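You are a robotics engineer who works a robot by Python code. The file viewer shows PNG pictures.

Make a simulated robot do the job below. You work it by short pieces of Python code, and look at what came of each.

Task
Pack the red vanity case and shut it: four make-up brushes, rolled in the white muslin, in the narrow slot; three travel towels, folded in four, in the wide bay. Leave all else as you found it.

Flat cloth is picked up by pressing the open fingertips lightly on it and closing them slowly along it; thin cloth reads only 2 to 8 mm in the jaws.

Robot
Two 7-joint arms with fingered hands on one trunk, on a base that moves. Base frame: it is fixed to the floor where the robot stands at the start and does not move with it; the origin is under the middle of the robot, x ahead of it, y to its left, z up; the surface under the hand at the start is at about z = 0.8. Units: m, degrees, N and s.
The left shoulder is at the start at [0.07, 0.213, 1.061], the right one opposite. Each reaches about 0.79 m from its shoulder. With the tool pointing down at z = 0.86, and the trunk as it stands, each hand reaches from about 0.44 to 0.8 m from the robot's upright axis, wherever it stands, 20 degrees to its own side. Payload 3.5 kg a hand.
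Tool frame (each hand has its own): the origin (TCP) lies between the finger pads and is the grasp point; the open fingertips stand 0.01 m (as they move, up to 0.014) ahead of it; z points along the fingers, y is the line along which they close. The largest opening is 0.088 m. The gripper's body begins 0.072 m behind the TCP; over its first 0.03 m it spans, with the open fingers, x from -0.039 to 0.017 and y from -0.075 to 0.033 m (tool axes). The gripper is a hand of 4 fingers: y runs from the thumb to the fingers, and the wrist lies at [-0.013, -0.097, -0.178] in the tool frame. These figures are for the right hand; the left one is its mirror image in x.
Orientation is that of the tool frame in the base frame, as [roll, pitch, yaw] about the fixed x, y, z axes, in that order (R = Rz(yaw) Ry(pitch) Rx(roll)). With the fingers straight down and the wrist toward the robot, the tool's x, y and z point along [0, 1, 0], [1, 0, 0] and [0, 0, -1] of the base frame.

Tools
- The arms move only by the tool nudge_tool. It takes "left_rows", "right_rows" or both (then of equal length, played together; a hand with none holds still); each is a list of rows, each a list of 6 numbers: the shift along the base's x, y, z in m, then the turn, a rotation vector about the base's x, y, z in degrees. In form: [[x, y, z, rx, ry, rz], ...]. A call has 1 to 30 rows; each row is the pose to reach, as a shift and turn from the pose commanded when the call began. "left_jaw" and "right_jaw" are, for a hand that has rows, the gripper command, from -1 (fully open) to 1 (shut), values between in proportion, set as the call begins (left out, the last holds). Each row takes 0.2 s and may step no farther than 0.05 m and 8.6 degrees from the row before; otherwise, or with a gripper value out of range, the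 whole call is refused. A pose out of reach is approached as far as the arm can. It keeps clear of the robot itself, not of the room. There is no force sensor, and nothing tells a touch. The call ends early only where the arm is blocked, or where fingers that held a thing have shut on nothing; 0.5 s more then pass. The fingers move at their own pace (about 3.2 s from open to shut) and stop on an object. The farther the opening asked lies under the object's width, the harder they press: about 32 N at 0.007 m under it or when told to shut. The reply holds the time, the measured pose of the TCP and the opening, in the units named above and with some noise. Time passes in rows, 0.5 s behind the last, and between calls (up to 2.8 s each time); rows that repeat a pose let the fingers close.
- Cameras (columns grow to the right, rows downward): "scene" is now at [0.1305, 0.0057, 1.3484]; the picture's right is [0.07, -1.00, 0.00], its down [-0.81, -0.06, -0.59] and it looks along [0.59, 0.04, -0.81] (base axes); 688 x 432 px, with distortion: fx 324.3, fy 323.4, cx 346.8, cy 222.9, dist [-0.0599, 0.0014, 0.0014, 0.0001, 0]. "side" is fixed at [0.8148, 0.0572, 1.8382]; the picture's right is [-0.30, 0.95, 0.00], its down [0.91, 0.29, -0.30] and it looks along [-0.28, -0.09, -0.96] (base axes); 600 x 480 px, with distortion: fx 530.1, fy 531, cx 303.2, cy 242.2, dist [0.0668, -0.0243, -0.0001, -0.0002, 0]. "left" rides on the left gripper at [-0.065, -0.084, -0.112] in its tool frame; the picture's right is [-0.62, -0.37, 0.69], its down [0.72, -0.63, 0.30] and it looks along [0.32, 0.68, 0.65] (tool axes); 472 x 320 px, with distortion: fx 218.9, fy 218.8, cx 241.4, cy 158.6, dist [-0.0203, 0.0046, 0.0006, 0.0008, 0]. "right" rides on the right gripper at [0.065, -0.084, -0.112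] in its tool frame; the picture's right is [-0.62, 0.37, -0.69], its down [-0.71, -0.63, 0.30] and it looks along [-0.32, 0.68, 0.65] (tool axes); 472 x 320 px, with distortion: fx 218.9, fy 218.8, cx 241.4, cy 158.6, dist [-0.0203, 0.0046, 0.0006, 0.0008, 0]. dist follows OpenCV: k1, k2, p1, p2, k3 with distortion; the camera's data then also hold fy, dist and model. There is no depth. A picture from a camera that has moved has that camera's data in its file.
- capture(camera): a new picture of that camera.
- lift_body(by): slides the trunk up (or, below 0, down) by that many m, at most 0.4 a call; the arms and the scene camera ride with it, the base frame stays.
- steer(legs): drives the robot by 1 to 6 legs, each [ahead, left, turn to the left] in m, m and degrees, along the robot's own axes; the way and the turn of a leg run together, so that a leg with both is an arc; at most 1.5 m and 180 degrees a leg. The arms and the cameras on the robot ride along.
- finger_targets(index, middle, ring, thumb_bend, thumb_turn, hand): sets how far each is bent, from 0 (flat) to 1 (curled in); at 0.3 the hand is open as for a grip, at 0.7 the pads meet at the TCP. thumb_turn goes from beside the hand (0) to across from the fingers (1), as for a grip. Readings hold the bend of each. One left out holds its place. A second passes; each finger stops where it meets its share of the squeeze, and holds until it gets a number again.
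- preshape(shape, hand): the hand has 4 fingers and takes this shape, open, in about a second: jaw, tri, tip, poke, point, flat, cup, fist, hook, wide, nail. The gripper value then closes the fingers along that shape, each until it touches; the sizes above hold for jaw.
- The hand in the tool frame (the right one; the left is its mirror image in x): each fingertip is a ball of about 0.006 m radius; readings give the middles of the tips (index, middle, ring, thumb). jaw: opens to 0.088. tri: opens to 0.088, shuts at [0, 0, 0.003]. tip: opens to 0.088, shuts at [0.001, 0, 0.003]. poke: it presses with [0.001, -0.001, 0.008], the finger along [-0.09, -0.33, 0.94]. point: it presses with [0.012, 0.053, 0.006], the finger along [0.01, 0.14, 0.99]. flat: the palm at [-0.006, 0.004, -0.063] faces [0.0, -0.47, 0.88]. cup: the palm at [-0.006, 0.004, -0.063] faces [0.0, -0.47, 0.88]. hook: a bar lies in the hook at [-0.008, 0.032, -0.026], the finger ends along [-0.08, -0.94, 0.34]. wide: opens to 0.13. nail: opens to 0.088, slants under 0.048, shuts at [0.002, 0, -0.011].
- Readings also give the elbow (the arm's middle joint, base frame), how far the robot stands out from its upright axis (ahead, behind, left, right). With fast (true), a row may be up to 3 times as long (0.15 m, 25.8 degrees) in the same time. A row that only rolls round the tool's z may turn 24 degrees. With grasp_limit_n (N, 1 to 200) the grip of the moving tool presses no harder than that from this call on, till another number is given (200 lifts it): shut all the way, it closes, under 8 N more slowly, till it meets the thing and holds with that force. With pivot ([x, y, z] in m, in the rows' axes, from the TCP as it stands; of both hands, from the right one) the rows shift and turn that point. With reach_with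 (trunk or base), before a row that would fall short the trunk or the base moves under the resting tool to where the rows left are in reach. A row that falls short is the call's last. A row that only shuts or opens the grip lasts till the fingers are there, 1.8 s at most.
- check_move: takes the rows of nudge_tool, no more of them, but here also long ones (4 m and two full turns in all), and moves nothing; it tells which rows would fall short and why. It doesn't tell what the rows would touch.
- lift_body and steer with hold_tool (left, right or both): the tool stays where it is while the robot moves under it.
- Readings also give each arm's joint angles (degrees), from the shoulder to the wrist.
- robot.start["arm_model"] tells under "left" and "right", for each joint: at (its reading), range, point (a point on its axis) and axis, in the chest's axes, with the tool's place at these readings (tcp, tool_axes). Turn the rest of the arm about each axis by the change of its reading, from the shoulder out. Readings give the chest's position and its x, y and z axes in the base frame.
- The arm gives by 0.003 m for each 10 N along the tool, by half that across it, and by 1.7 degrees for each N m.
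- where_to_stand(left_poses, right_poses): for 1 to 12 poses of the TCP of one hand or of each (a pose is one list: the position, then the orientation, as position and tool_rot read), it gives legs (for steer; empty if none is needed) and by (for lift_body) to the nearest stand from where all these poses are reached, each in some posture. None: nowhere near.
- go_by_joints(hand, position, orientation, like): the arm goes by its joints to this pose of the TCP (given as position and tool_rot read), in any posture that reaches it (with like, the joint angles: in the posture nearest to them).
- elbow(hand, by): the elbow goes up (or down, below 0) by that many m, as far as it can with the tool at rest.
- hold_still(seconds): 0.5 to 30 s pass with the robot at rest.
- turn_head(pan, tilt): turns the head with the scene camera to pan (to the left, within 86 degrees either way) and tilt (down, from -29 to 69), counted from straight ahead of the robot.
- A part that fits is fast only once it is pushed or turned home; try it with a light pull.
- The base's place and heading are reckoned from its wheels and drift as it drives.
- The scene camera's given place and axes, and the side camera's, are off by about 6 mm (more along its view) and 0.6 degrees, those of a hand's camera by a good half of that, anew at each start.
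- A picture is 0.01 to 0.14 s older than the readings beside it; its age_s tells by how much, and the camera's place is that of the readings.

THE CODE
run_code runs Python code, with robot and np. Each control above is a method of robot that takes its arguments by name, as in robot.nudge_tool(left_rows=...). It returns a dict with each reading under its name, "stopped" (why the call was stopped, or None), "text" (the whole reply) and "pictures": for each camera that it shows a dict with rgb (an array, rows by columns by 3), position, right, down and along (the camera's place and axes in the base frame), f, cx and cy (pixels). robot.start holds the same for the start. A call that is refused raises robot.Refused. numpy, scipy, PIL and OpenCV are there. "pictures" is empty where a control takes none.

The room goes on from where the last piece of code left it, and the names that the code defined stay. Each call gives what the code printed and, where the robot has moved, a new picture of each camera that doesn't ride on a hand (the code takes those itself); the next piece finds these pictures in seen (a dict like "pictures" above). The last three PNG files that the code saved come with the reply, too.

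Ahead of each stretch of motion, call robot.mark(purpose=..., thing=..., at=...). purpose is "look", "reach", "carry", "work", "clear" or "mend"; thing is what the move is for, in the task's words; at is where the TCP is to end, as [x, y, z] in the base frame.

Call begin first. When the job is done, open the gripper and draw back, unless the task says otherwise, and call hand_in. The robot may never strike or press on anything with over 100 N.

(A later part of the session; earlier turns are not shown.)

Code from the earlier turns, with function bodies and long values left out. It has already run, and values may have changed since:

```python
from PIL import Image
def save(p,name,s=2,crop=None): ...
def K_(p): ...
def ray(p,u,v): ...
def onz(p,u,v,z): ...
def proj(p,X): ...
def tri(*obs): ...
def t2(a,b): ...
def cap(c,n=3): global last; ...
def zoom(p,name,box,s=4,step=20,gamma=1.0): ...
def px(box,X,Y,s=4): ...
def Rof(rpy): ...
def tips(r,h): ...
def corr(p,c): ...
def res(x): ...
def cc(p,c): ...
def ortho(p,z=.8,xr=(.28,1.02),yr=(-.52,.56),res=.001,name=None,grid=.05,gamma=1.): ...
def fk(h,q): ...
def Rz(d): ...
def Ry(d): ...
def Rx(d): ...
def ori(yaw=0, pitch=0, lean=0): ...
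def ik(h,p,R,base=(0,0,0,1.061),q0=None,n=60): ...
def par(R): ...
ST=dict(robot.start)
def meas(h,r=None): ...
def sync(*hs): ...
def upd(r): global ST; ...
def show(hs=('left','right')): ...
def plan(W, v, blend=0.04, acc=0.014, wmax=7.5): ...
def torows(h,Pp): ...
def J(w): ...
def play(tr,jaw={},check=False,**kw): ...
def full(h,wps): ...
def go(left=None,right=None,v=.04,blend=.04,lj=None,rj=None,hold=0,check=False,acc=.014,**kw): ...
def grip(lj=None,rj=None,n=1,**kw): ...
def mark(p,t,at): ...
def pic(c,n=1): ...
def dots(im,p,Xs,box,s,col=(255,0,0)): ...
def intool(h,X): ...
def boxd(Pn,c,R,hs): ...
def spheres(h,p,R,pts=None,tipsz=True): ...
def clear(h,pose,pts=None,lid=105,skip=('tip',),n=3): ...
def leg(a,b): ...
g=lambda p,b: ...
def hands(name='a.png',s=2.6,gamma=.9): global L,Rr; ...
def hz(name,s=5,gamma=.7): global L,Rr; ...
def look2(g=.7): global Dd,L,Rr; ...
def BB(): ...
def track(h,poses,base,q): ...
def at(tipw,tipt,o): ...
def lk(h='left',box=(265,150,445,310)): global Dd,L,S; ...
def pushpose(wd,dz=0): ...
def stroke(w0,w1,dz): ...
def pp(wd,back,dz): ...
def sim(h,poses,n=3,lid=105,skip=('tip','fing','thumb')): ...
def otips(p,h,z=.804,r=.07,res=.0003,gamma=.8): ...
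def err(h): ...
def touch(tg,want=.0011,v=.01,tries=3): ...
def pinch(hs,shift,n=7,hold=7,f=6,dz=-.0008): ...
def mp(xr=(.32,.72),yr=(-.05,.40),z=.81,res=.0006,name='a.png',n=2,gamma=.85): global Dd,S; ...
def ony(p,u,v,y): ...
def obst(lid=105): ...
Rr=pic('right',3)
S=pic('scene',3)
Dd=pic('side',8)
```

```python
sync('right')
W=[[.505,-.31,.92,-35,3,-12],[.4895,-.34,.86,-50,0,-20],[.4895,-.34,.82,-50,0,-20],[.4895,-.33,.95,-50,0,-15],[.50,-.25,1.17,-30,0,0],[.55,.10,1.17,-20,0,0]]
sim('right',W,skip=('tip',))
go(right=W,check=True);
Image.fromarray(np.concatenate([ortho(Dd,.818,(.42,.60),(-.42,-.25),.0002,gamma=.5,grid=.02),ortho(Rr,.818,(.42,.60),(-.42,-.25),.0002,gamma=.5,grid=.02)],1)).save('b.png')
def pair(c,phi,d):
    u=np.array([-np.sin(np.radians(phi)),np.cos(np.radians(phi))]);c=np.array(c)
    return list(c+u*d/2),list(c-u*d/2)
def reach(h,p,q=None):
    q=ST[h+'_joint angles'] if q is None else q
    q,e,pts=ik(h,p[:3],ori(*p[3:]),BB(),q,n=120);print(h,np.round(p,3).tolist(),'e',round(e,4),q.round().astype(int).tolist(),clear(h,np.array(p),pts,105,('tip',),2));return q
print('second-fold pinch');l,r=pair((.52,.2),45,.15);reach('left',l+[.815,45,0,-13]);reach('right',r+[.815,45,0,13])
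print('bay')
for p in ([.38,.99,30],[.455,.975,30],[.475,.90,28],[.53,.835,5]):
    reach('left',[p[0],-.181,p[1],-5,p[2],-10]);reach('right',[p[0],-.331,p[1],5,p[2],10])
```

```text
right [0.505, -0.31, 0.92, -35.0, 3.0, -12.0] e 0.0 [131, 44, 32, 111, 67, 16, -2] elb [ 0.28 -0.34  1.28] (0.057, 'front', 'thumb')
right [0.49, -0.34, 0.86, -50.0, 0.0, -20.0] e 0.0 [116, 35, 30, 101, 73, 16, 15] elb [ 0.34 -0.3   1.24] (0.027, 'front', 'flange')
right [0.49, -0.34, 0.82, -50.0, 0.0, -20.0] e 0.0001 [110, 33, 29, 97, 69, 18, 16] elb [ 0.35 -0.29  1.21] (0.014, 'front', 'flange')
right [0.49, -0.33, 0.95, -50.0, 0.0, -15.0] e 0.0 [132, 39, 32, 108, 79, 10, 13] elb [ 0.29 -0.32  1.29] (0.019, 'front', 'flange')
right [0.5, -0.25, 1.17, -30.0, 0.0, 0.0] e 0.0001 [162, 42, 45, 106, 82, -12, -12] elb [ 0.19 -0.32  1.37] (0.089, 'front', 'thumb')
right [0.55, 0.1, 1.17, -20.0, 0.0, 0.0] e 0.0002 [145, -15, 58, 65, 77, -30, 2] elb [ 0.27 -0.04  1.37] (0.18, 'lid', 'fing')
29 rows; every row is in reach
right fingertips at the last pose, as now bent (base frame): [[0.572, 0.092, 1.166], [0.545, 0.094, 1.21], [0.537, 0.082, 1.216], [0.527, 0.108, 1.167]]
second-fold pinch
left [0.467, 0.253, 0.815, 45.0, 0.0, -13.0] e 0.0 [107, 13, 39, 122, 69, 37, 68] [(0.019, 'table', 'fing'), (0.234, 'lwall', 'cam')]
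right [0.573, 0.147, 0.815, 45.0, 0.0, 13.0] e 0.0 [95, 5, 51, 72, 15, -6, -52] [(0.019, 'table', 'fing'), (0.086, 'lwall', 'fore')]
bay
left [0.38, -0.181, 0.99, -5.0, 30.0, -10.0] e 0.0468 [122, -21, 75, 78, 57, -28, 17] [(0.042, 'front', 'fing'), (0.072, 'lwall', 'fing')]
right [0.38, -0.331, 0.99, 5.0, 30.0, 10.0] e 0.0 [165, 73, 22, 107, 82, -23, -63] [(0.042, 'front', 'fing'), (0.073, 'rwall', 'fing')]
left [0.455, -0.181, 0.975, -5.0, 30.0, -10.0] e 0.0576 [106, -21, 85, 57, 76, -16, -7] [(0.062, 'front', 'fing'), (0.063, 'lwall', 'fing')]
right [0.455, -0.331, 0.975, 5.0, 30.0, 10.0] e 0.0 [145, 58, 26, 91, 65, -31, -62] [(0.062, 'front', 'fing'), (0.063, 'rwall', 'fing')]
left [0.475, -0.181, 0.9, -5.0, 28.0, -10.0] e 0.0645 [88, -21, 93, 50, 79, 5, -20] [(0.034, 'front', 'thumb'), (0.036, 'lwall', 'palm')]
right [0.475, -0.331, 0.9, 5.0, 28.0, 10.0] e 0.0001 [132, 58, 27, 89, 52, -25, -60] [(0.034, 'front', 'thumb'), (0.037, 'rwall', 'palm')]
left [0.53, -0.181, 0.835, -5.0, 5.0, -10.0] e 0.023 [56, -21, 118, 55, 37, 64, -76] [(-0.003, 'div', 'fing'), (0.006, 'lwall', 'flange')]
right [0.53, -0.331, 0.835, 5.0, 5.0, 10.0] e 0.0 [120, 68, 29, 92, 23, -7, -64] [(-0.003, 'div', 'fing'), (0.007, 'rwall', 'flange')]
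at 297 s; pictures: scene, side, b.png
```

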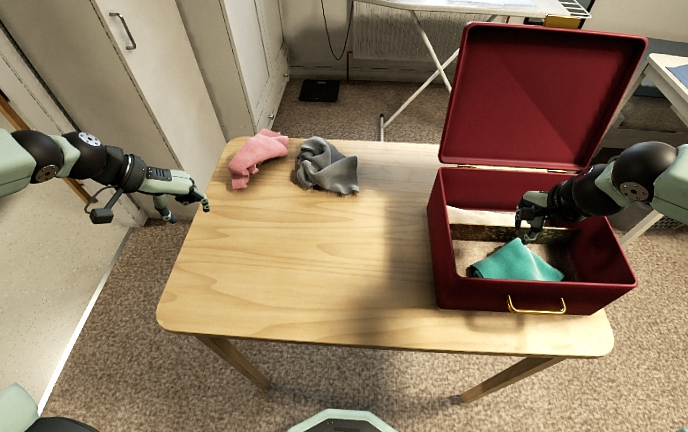

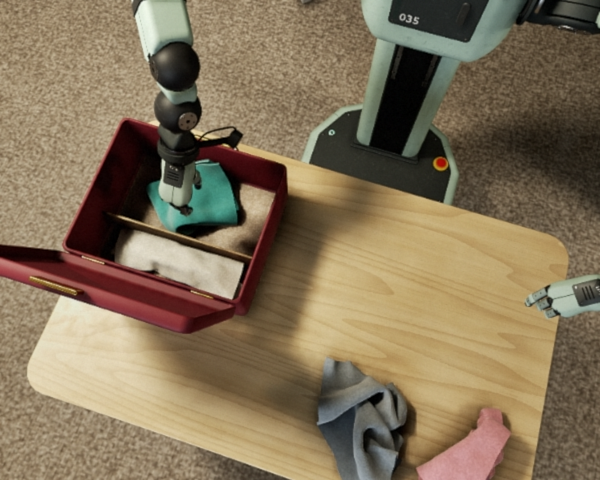

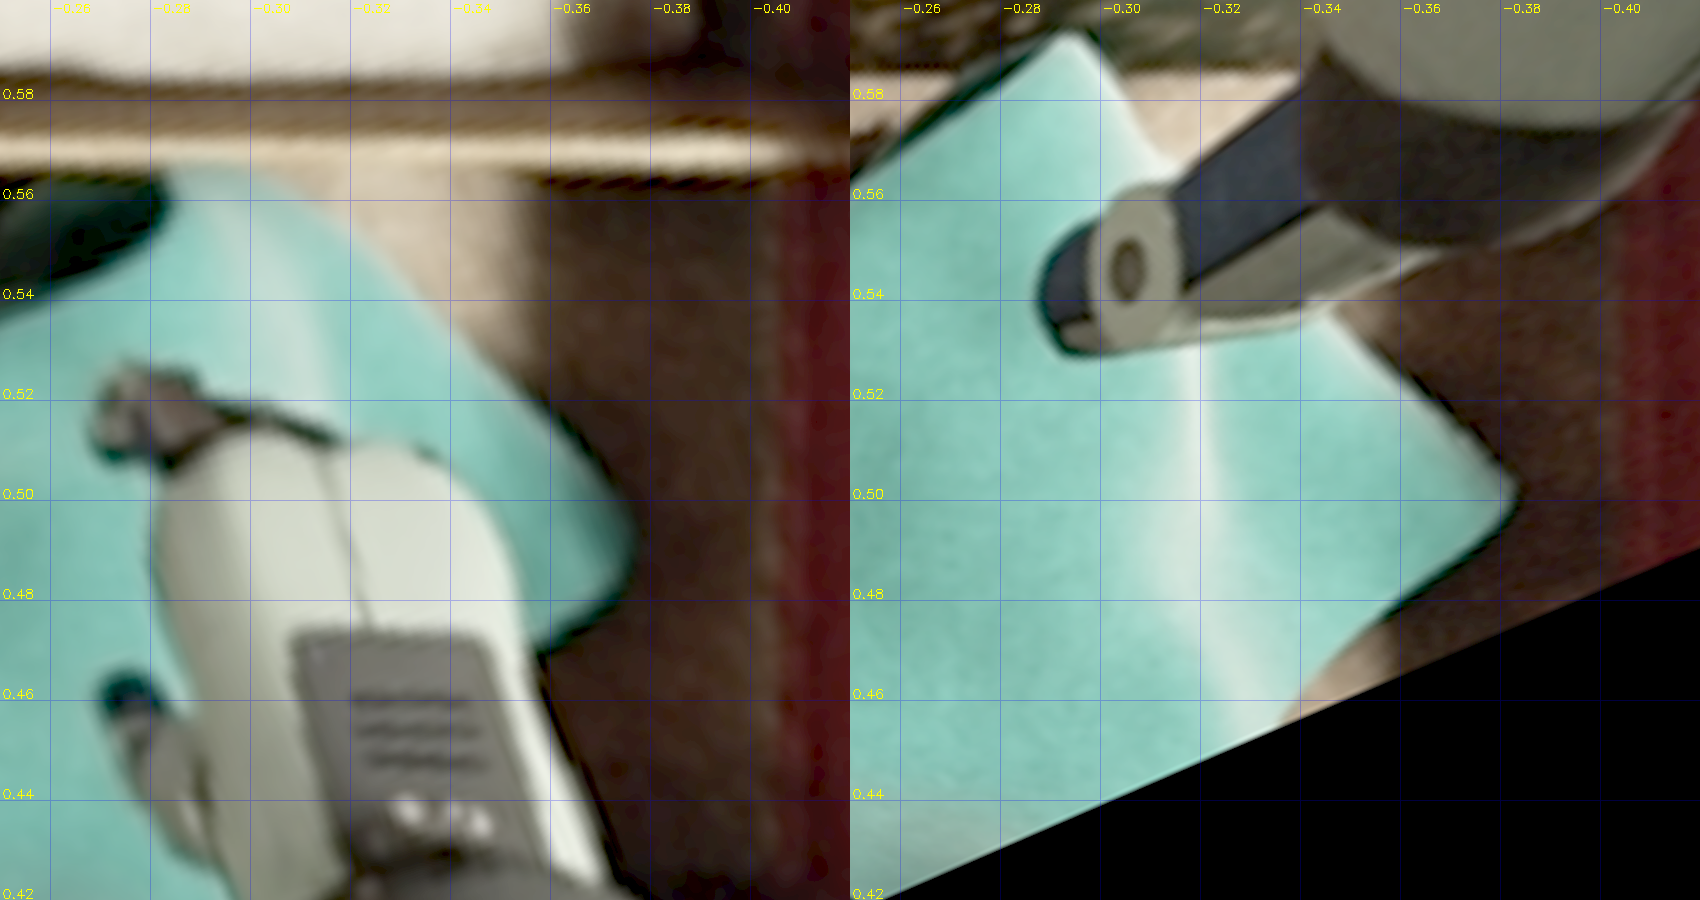

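```python
mark('mend','teal travel towel',[.492,-.346,.822])
go(right=[[.505,-.31,.92,-35,3,-12],[.492,-.345,.85,-55,0,-20]],v=.03,blend=.03,rj=J(.034))
show(['right']);print(tips(ST,'right'))
Rr=pic('right',3)
Image.fromarray(np.concatenate([zoom(Rr,None,(60,60,340,300),3.5,gamma=.5),otips(Rr,'right',.816,.084,.0002,gamma=.5)[:840]],1)).save('a.png')
```

```text
right at [ 0.4913 -0.345   0.8497] [-54.8   0.2 -20. ] err [-0.7  0.  -0.3] w 0.032 q [115.2, 31.7, 26.9, 96.4, 70.1, 11.4, 17.1]
t 300.4 base [0.0255, 0.0687, 0.7] chest [0.0272, 0.0724, 1.1521] stopped None
[[ 0.50295323 -0.36430109  0.84606402]
 [ 0.49538241 -0.3381125   0.88908612]
 [ 0.4846368  -0.34244079  0.900222  ]
 [ 0.47712016 -0.32562     0.84662628]]
at 300 s; pictures: scene, side, a.png
```

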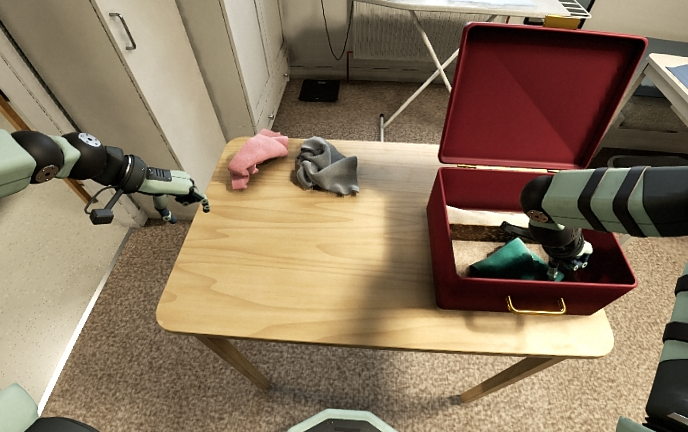

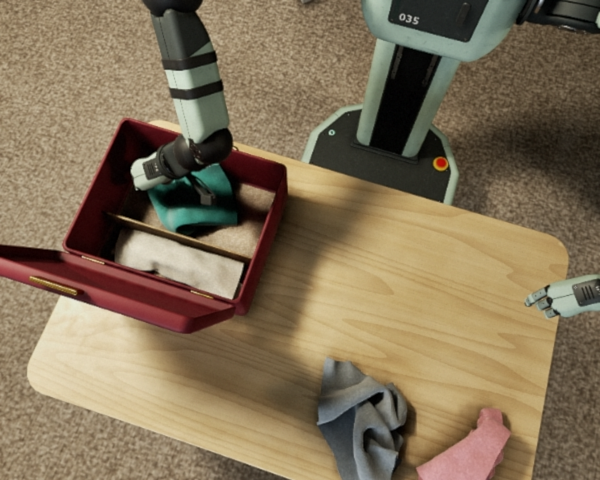

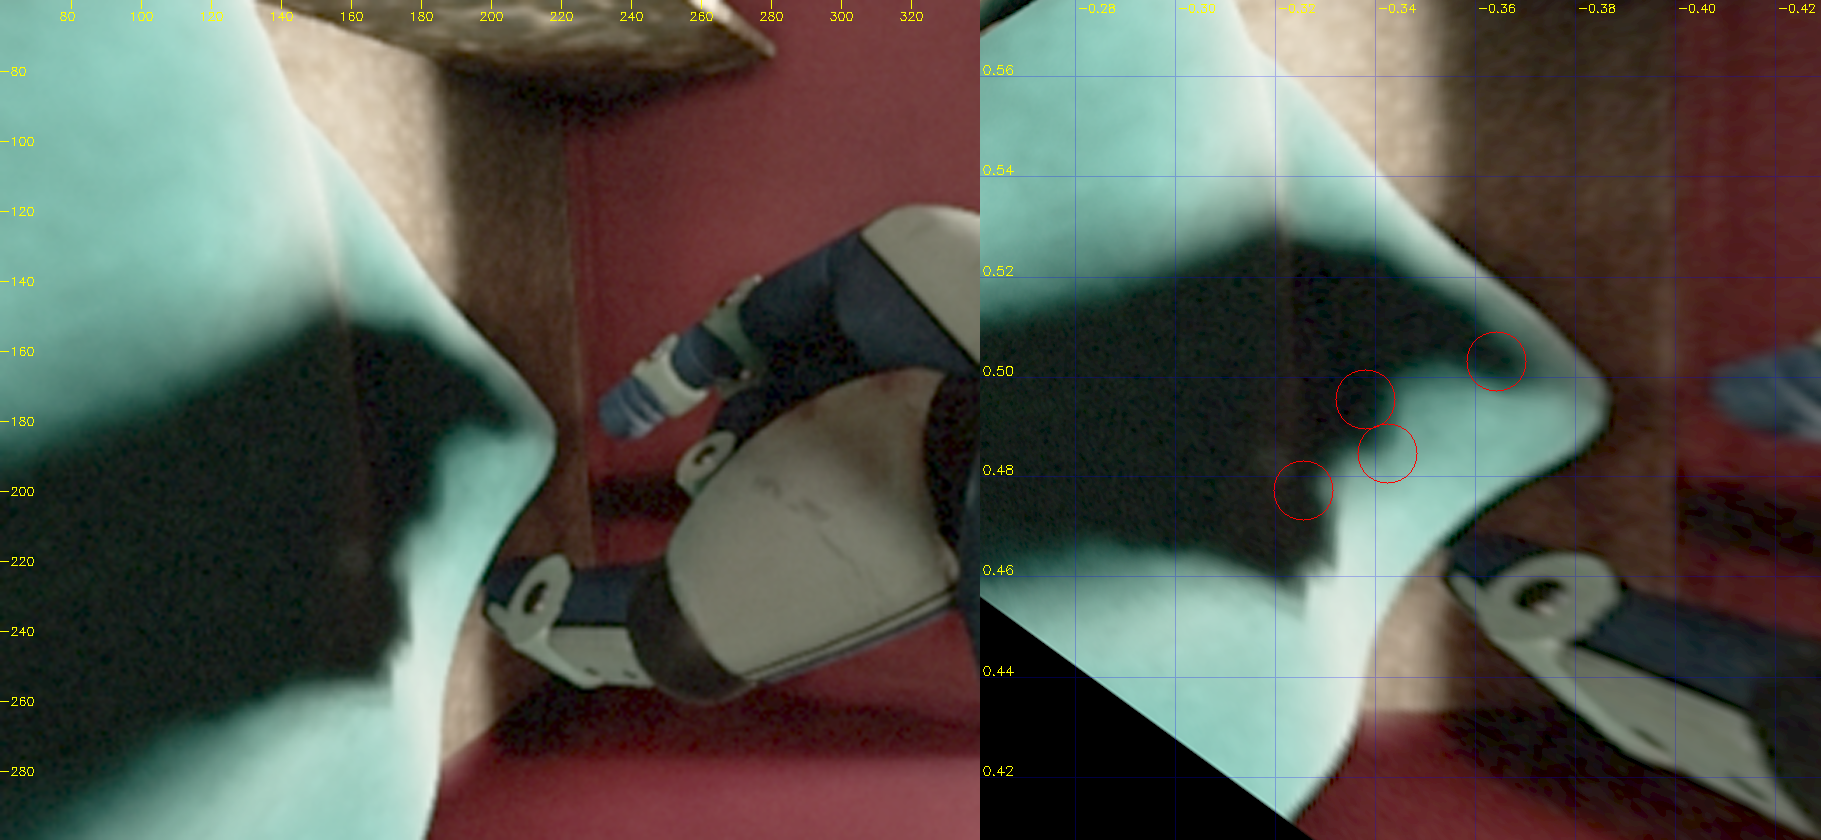

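```python
touch({'right':[.492,-.348,.8215,-55,0,-20]},v=.012,tries=4)
pinch(['right'],0.0,n=4,hold=2,f=8)
show(['right']);print(ST['right_fingertips'])
go(right=[[.495,-.335,.90,-52,0,-18],[.51,-.28,1.0,-42,0,-10]],v=.03,blend=.03,acc=.01)
show(['right']);print(ST['right_fingertips'])
Rr=pic('right',2);S=pic('scene',2);Dd=pic('side',2)
Image.fromarray(np.concatenate([zoom(Rr,None,(0,0,472,320),2.5,gamma=.6)[:800],zoom(S,None,(460,150,620,310),5,gamma=.6)],1)).save('a.png')
```

```text
{'right': (np.float64(0.8219), np.float64(0.4))}
{'right': (np.float64(0.8209), np.float64(0.5))}
{'right': (np.float64(0.82), np.float64(0.5))}
{'right': (np.float64(0.8195), np.float64(0.9))}
right at [ 0.4924 -0.3477  0.8189] [-54.8   0.2 -20. ] err [0.4 0.3 1.1] w 0.013 q [110.1, 30.8, 26.2, 93.0, 66.9, 13.0, 17.5]
t 304.7 base [0.0255, 0.0687, 0.7] chest [0.027, 0.0729, 1.1521] stopped None
[[0.0011, 0.0091, 0.0026], [-0.0065, -0.0015, -0.0487], [-0.0211, -0.0045, -0.0552], [-0.0013, -0.0105, 0.0014]]
right at [ 0.5102 -0.2798  1.0001] [-42.    0.2 -10.2] err [0.2 0.2 0.1] w 0.0078 q [143.5, 32.9, 29.3, 112.1, 70.3, 2.8, 10.4]
t 306.9 base [0.0255, 0.0687, 0.7] chest [0.0271, 0.0723, 1.1515] stopped None
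[[0.0009, 0.009, 0.0031], [-0.0065, -0.0015, -0.0487], [-0.0211, -0.0045, -0.0552], [-0.0003, -0.0093, 0.0018]]
at 307 s; pictures: scene, side, a.png
```

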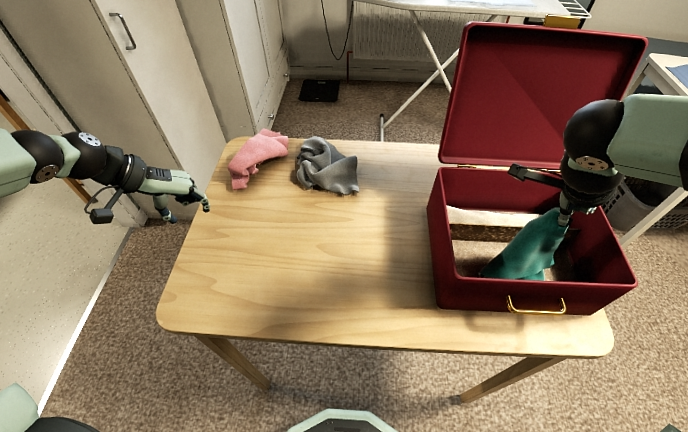

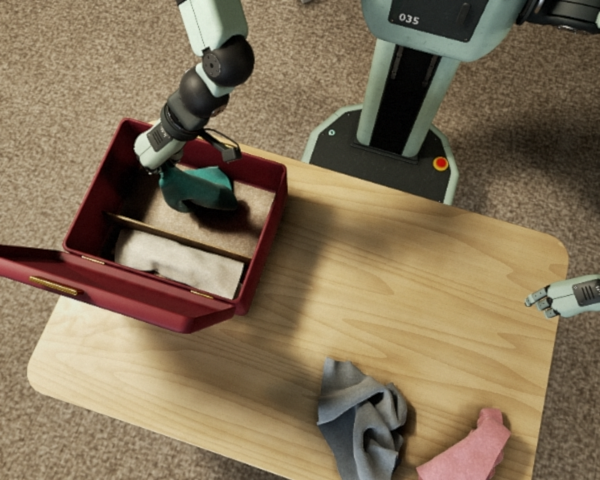

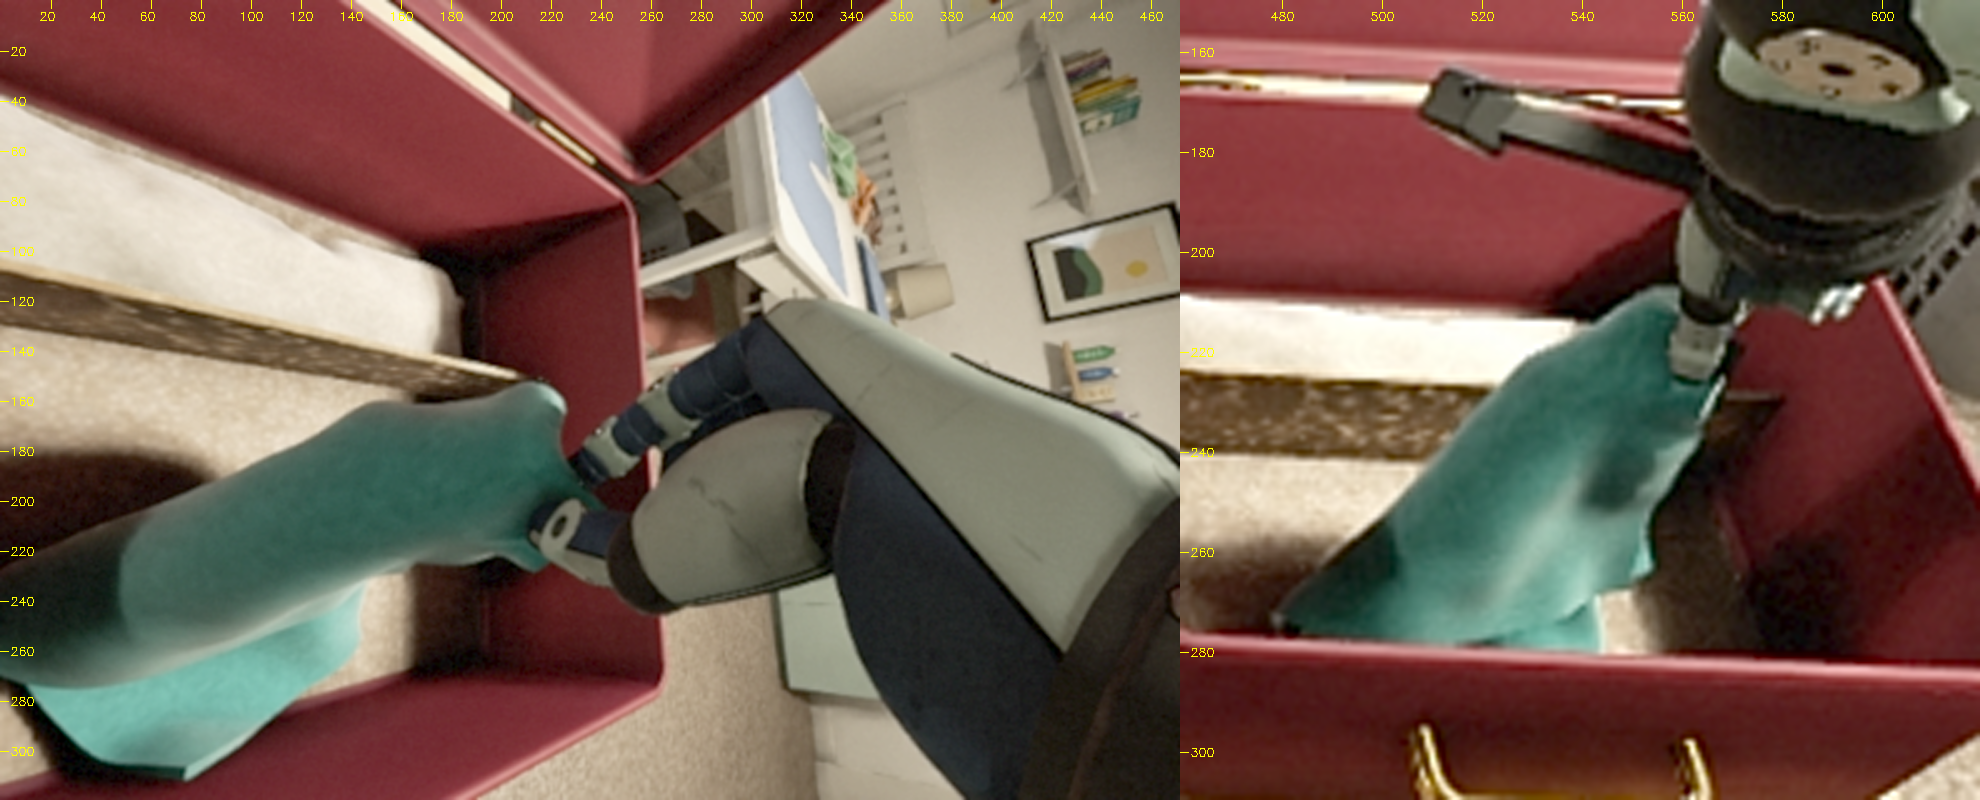

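```python
W=[[.515,-.23,1.21,-30,0,0],[.55,.0,1.23,-15,0,0],[.57,.26,1.12,10,-5,0]]
sim('right',W);r=go(right=W,check=True)
if 'every row' in r['text']:
    go(right=W,left=[[.50,.44,.97,-60,0,0],[.49,.47,.97,-60,0,0],[.49,.49,.97,-60,0,0]],v=.045,blend=.07,acc=.012)
show(['right'])
Rr=pic('right',2);S=pic('scene',2);Dd=pic('side',2);L=pic('left',2)
Image.fromarray(np.concatenate([zoom(Rr,None,(0,0,472,320),2,gamma=.6),zoom(L,None,(0,0,472,320),2,gamma=.6)],1)).save('a.png')
```

```text
right [0.515, -0.23, 1.21, -30.0, 0.0, 0.0] e 0.0001 [165, 30, 38, 97, 75, -22, -13] elb [ 0.19 -0.28  1.4 ] (0.155, 'front', 'thumb2')
right [0.55, 0.0, 1.23, -15.0, 0.0, 0.0] e 0.0001 [155, 2, 51, 77, 70, -34, -8] elb [ 0.24 -0.13  1.41] (0.201, 'lid', 'palm')
right [0.57, 0.26, 1.12, 10.0, -5.0, 0.0] e 0.017 [122, -21, 86, 50, 74, 5, -27] elb [ 0.32 -0.01  1.29] (0.221, 'lid', 'palm')
21 rows; right hand would fall short: row 18, 19, 20, 21 (row 18: the arm would meet the robot's body; short by 0.038 m and 3.0 degrees; the last pose is in reach with the trunk moved by 0.1 m; with reach_with the robot looks for a place from which the rows are in reach)
right fingertips at the last pose, as now bent (base frame): [[0.579, 0.262, 1.118], [0.565, 0.252, 1.168], [0.565, 0.237, 1.174], [0.561, 0.258, 1.117]]
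right at [ 0.5102 -0.2798  1.0001] [-42.    0.2 -10.2] err [0.2 0.2 0.1] w 0.0078 q [143.5, 32.9, 29.3, 112.1, 70.3, 2.8, 10.4]
t 306.9 base [0.0255, 0.0687, 0.7] chest [0.0271, 0.0723, 1.1515] stopped None
at 307 s; pictures: scene, side, a.png
```

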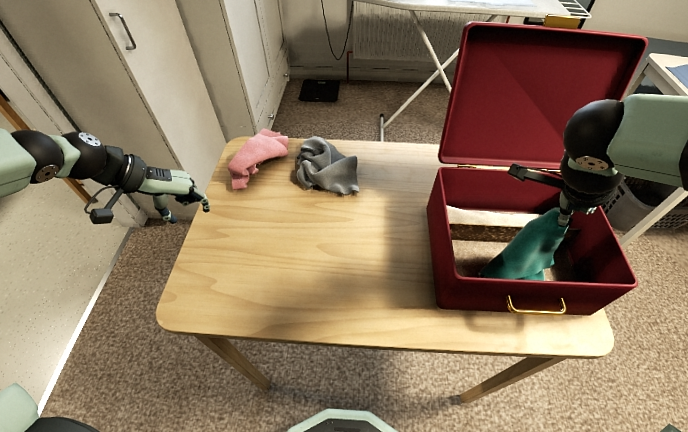

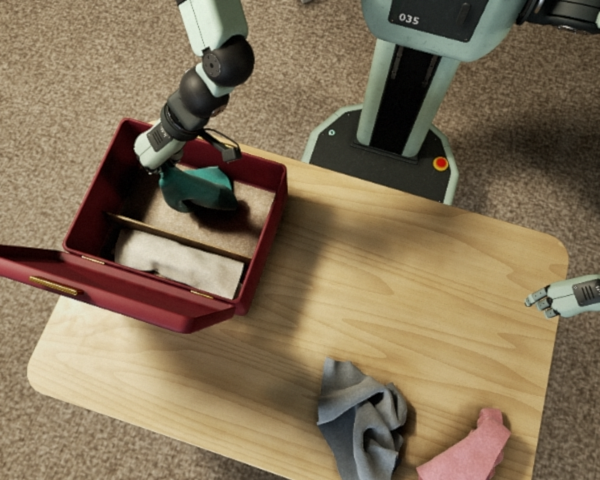

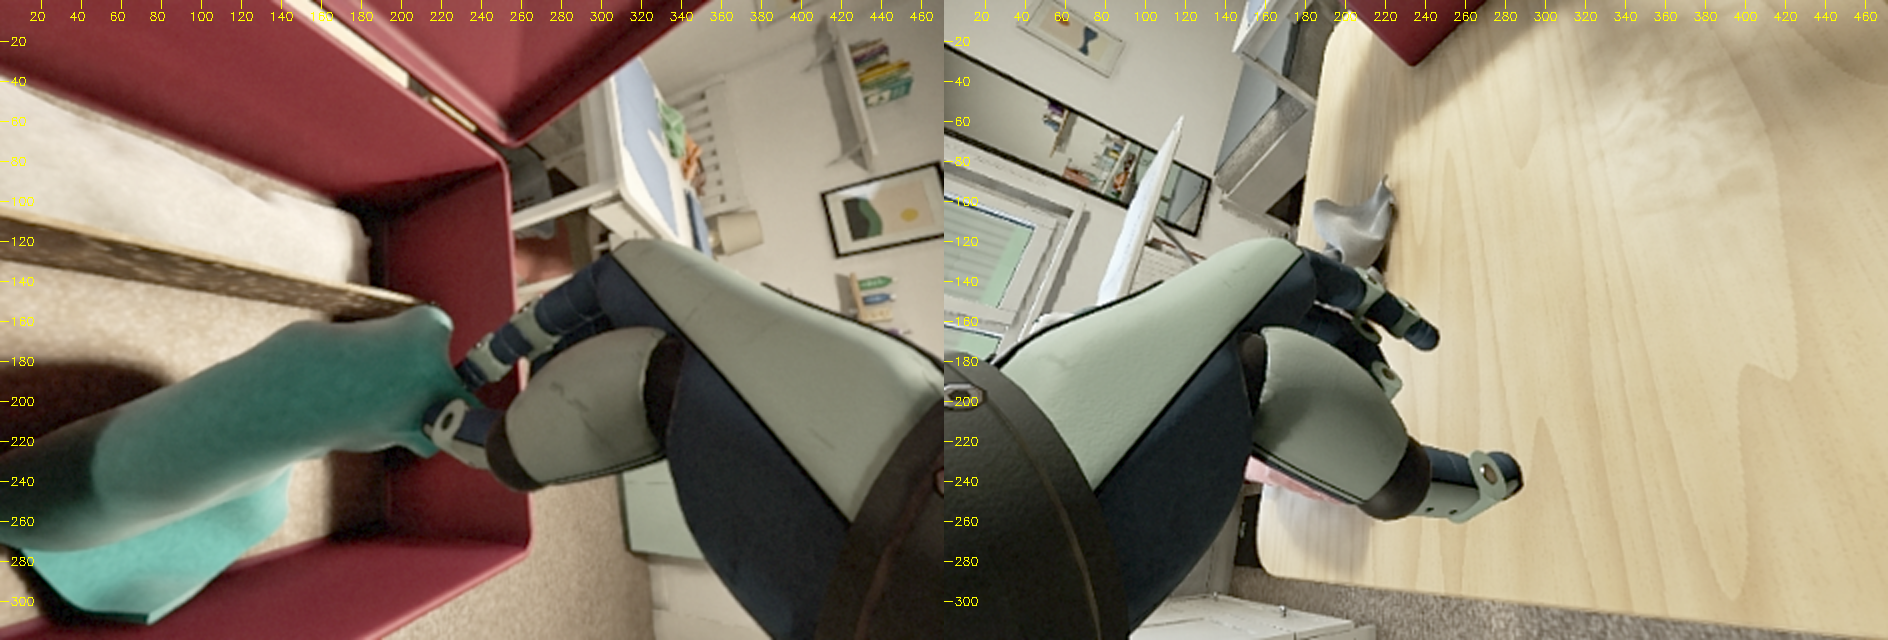

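```python
W=[[.515,-.23,1.21,-30,0,0],[.55,.0,1.23,-15,0,8],[.56,.24,1.13,0,0,25]]
r=go(right=W,check=True)
if 'every row' in r['text']:
    go(right=W,v=.045,blend=.07,acc=.012)
show(['right'])
Rr=pic('right',2);S=pic('scene',2);Dd=pic('side',2);L=pic('left',2)
Image.fromarray(np.concatenate([zoom(Rr,None,(0,0,472,320),2,gamma=.6),zoom(L,None,(0,0,472,320),2,gamma=.6)],1)).save('a.png')
```

```text
20 rows; every row is in reach
right fingertips at the last pose, as now bent (base frame): [[0.569, 0.242, 1.127], [0.558, 0.213, 1.171], [0.556, 0.197, 1.171], [0.551, 0.241, 1.128]]
right at [0.5599 0.2396 1.1296] [ 0.1 -0.2 25. ] err [-0.1 -0.4 -0.4] w 0.0078 q [135.7, -7.8, 65.1, 76.2, 46.2, -12.2, 15.4]
t 312.3 base [0.0255, 0.0687, 0.7] chest [0.0273, 0.0741, 1.1512] stopped None
at 314 s; pictures: scene, side, a.png
```

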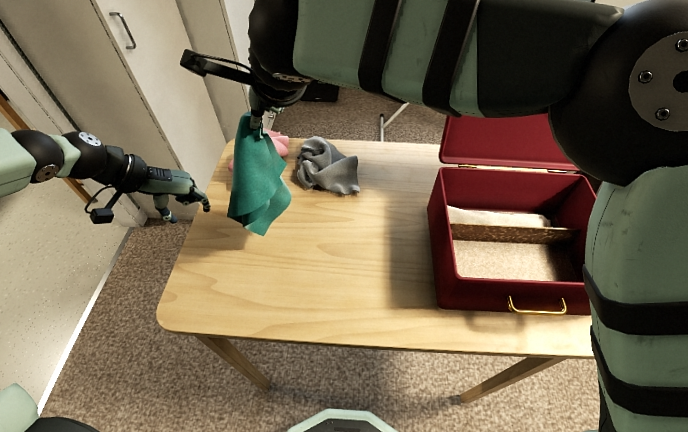

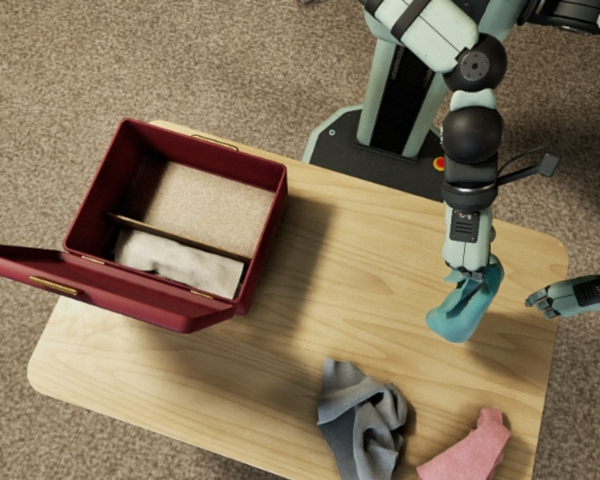

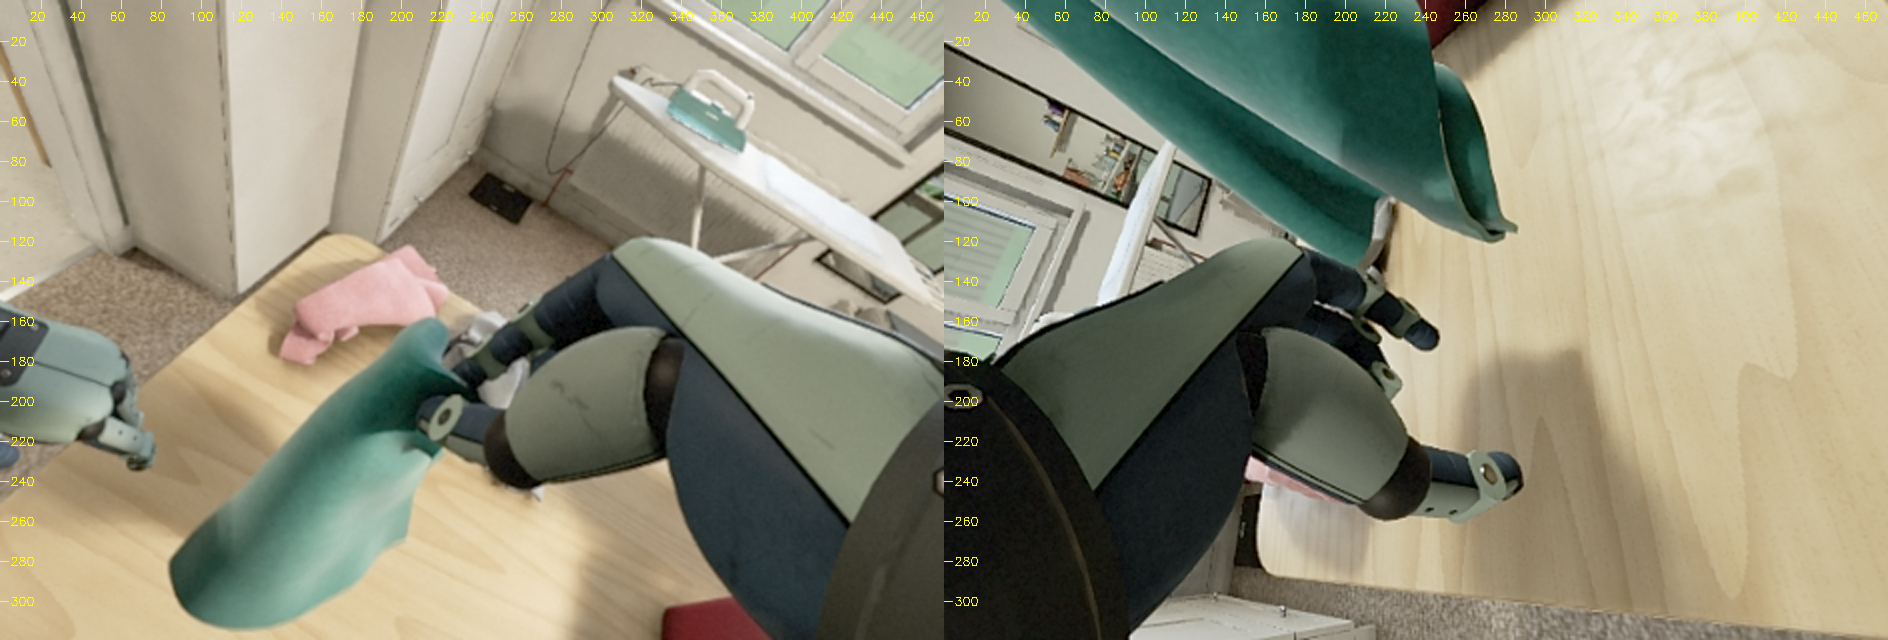

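```python
S=pic('scene',4);Dd=pic('side',4)
Image.fromarray(np.concatenate([zoom(S,None,(205,95,315,245),6,step=10,gamma=.55),zoom(Dd,None,(410,240,530,360),7.5,step=10,gamma=.6)],1)).save('a.png')
zoom(L,'b.png',(40,0,320,160),5,gamma=.5);
```

```text
at 314 s; pictures: a.png, b.png
```

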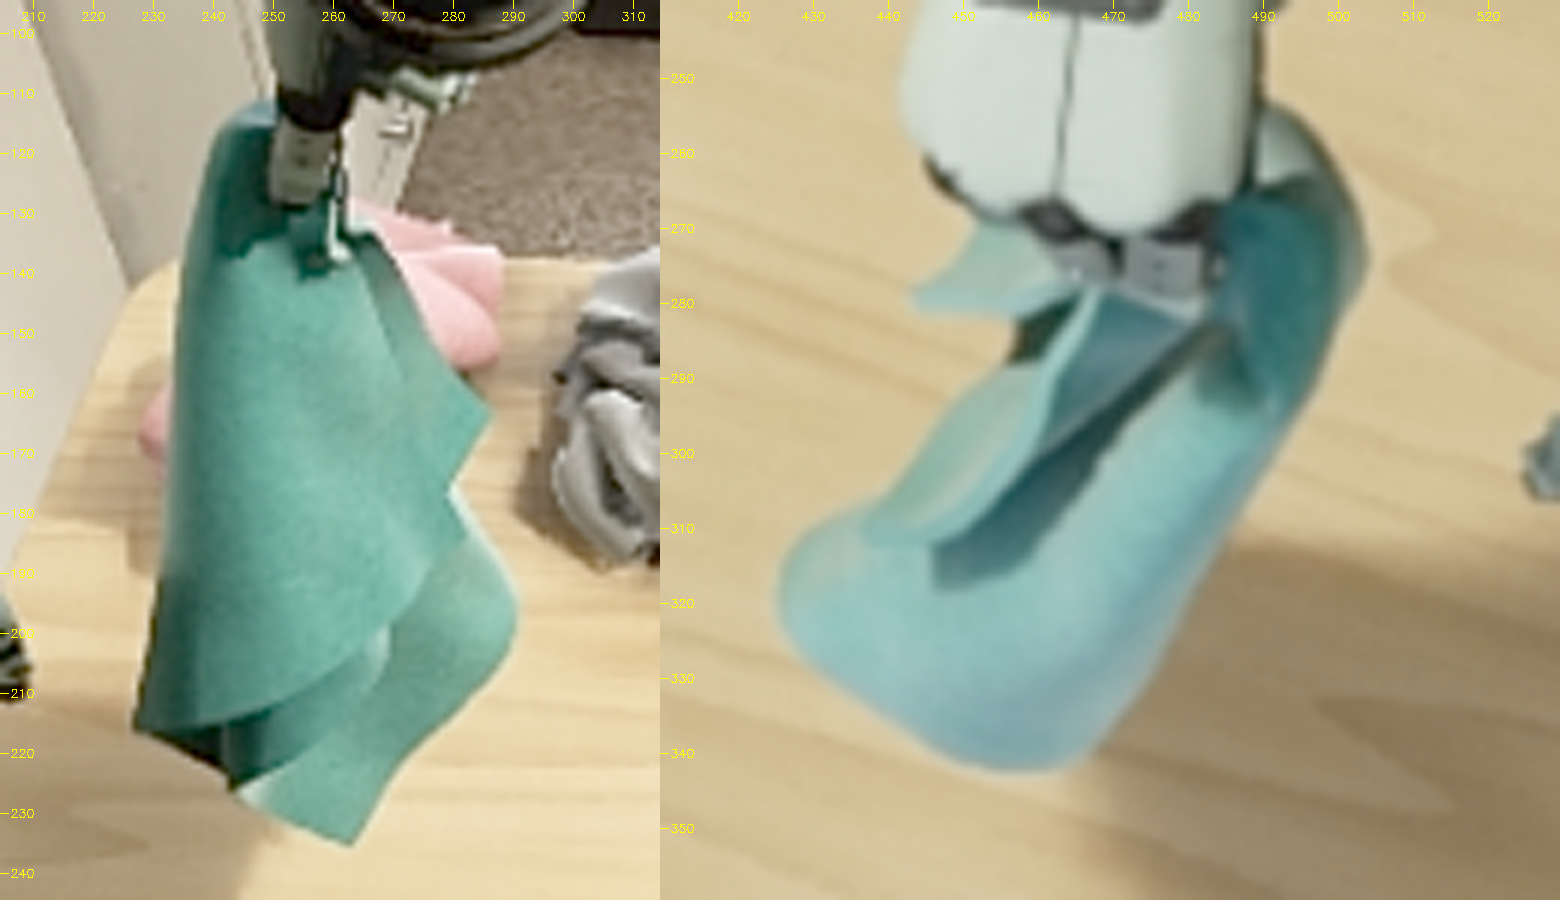

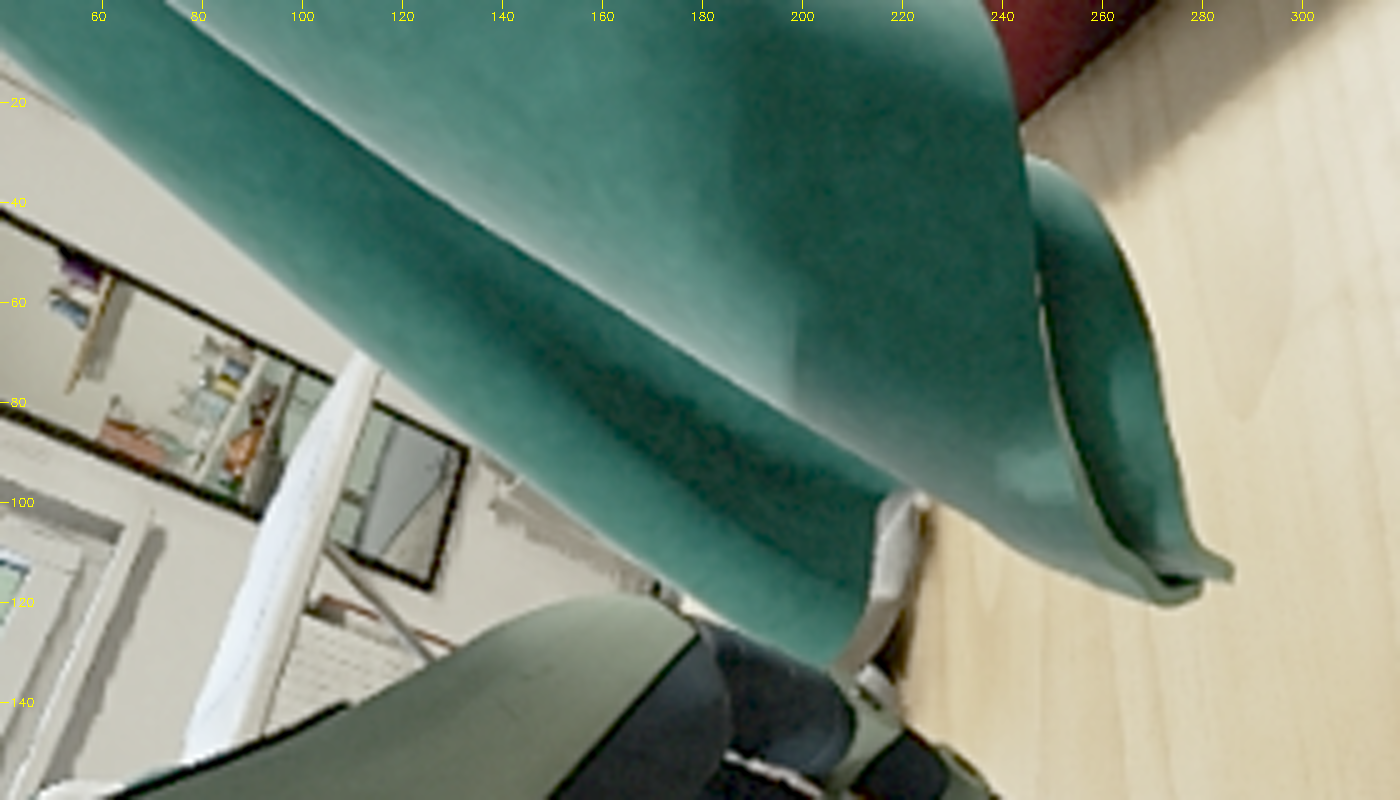

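```python
W=[[.555,.21,1.08,0,0,22],[.53,.10,.95,0,0,12],[.51,.02,.87,0,0,5]]
go(right=W,v=.035,blend=.05,acc=.012)
show(['right'])
mp((.36,.76),(-.05,.42),.808,.0005)
Rr=pic('right',2);L=pic('left',2)
Image.fromarray(np.concatenate([zoom(Rr,None,(0,0,472,320),2,gamma=.6),zoom(L,None,(160,0,396,160),4,gamma=.6)],1)).save('b.png')
```

```text
right at [0.5105 0.0199 0.8703] [-0.  -0.2  5.1] err [ 0.5 -0.1  0.3] w 0.0078 q [120.4, 7.2, 41.1, 115.7, 41.3, 26.8, 12.5]
t 318.0 base [0.0255, 0.0687, 0.7] chest [0.0273, 0.0731, 1.1519] stopped None
at 318 s; pictures: scene, side, a.png, b.png
```

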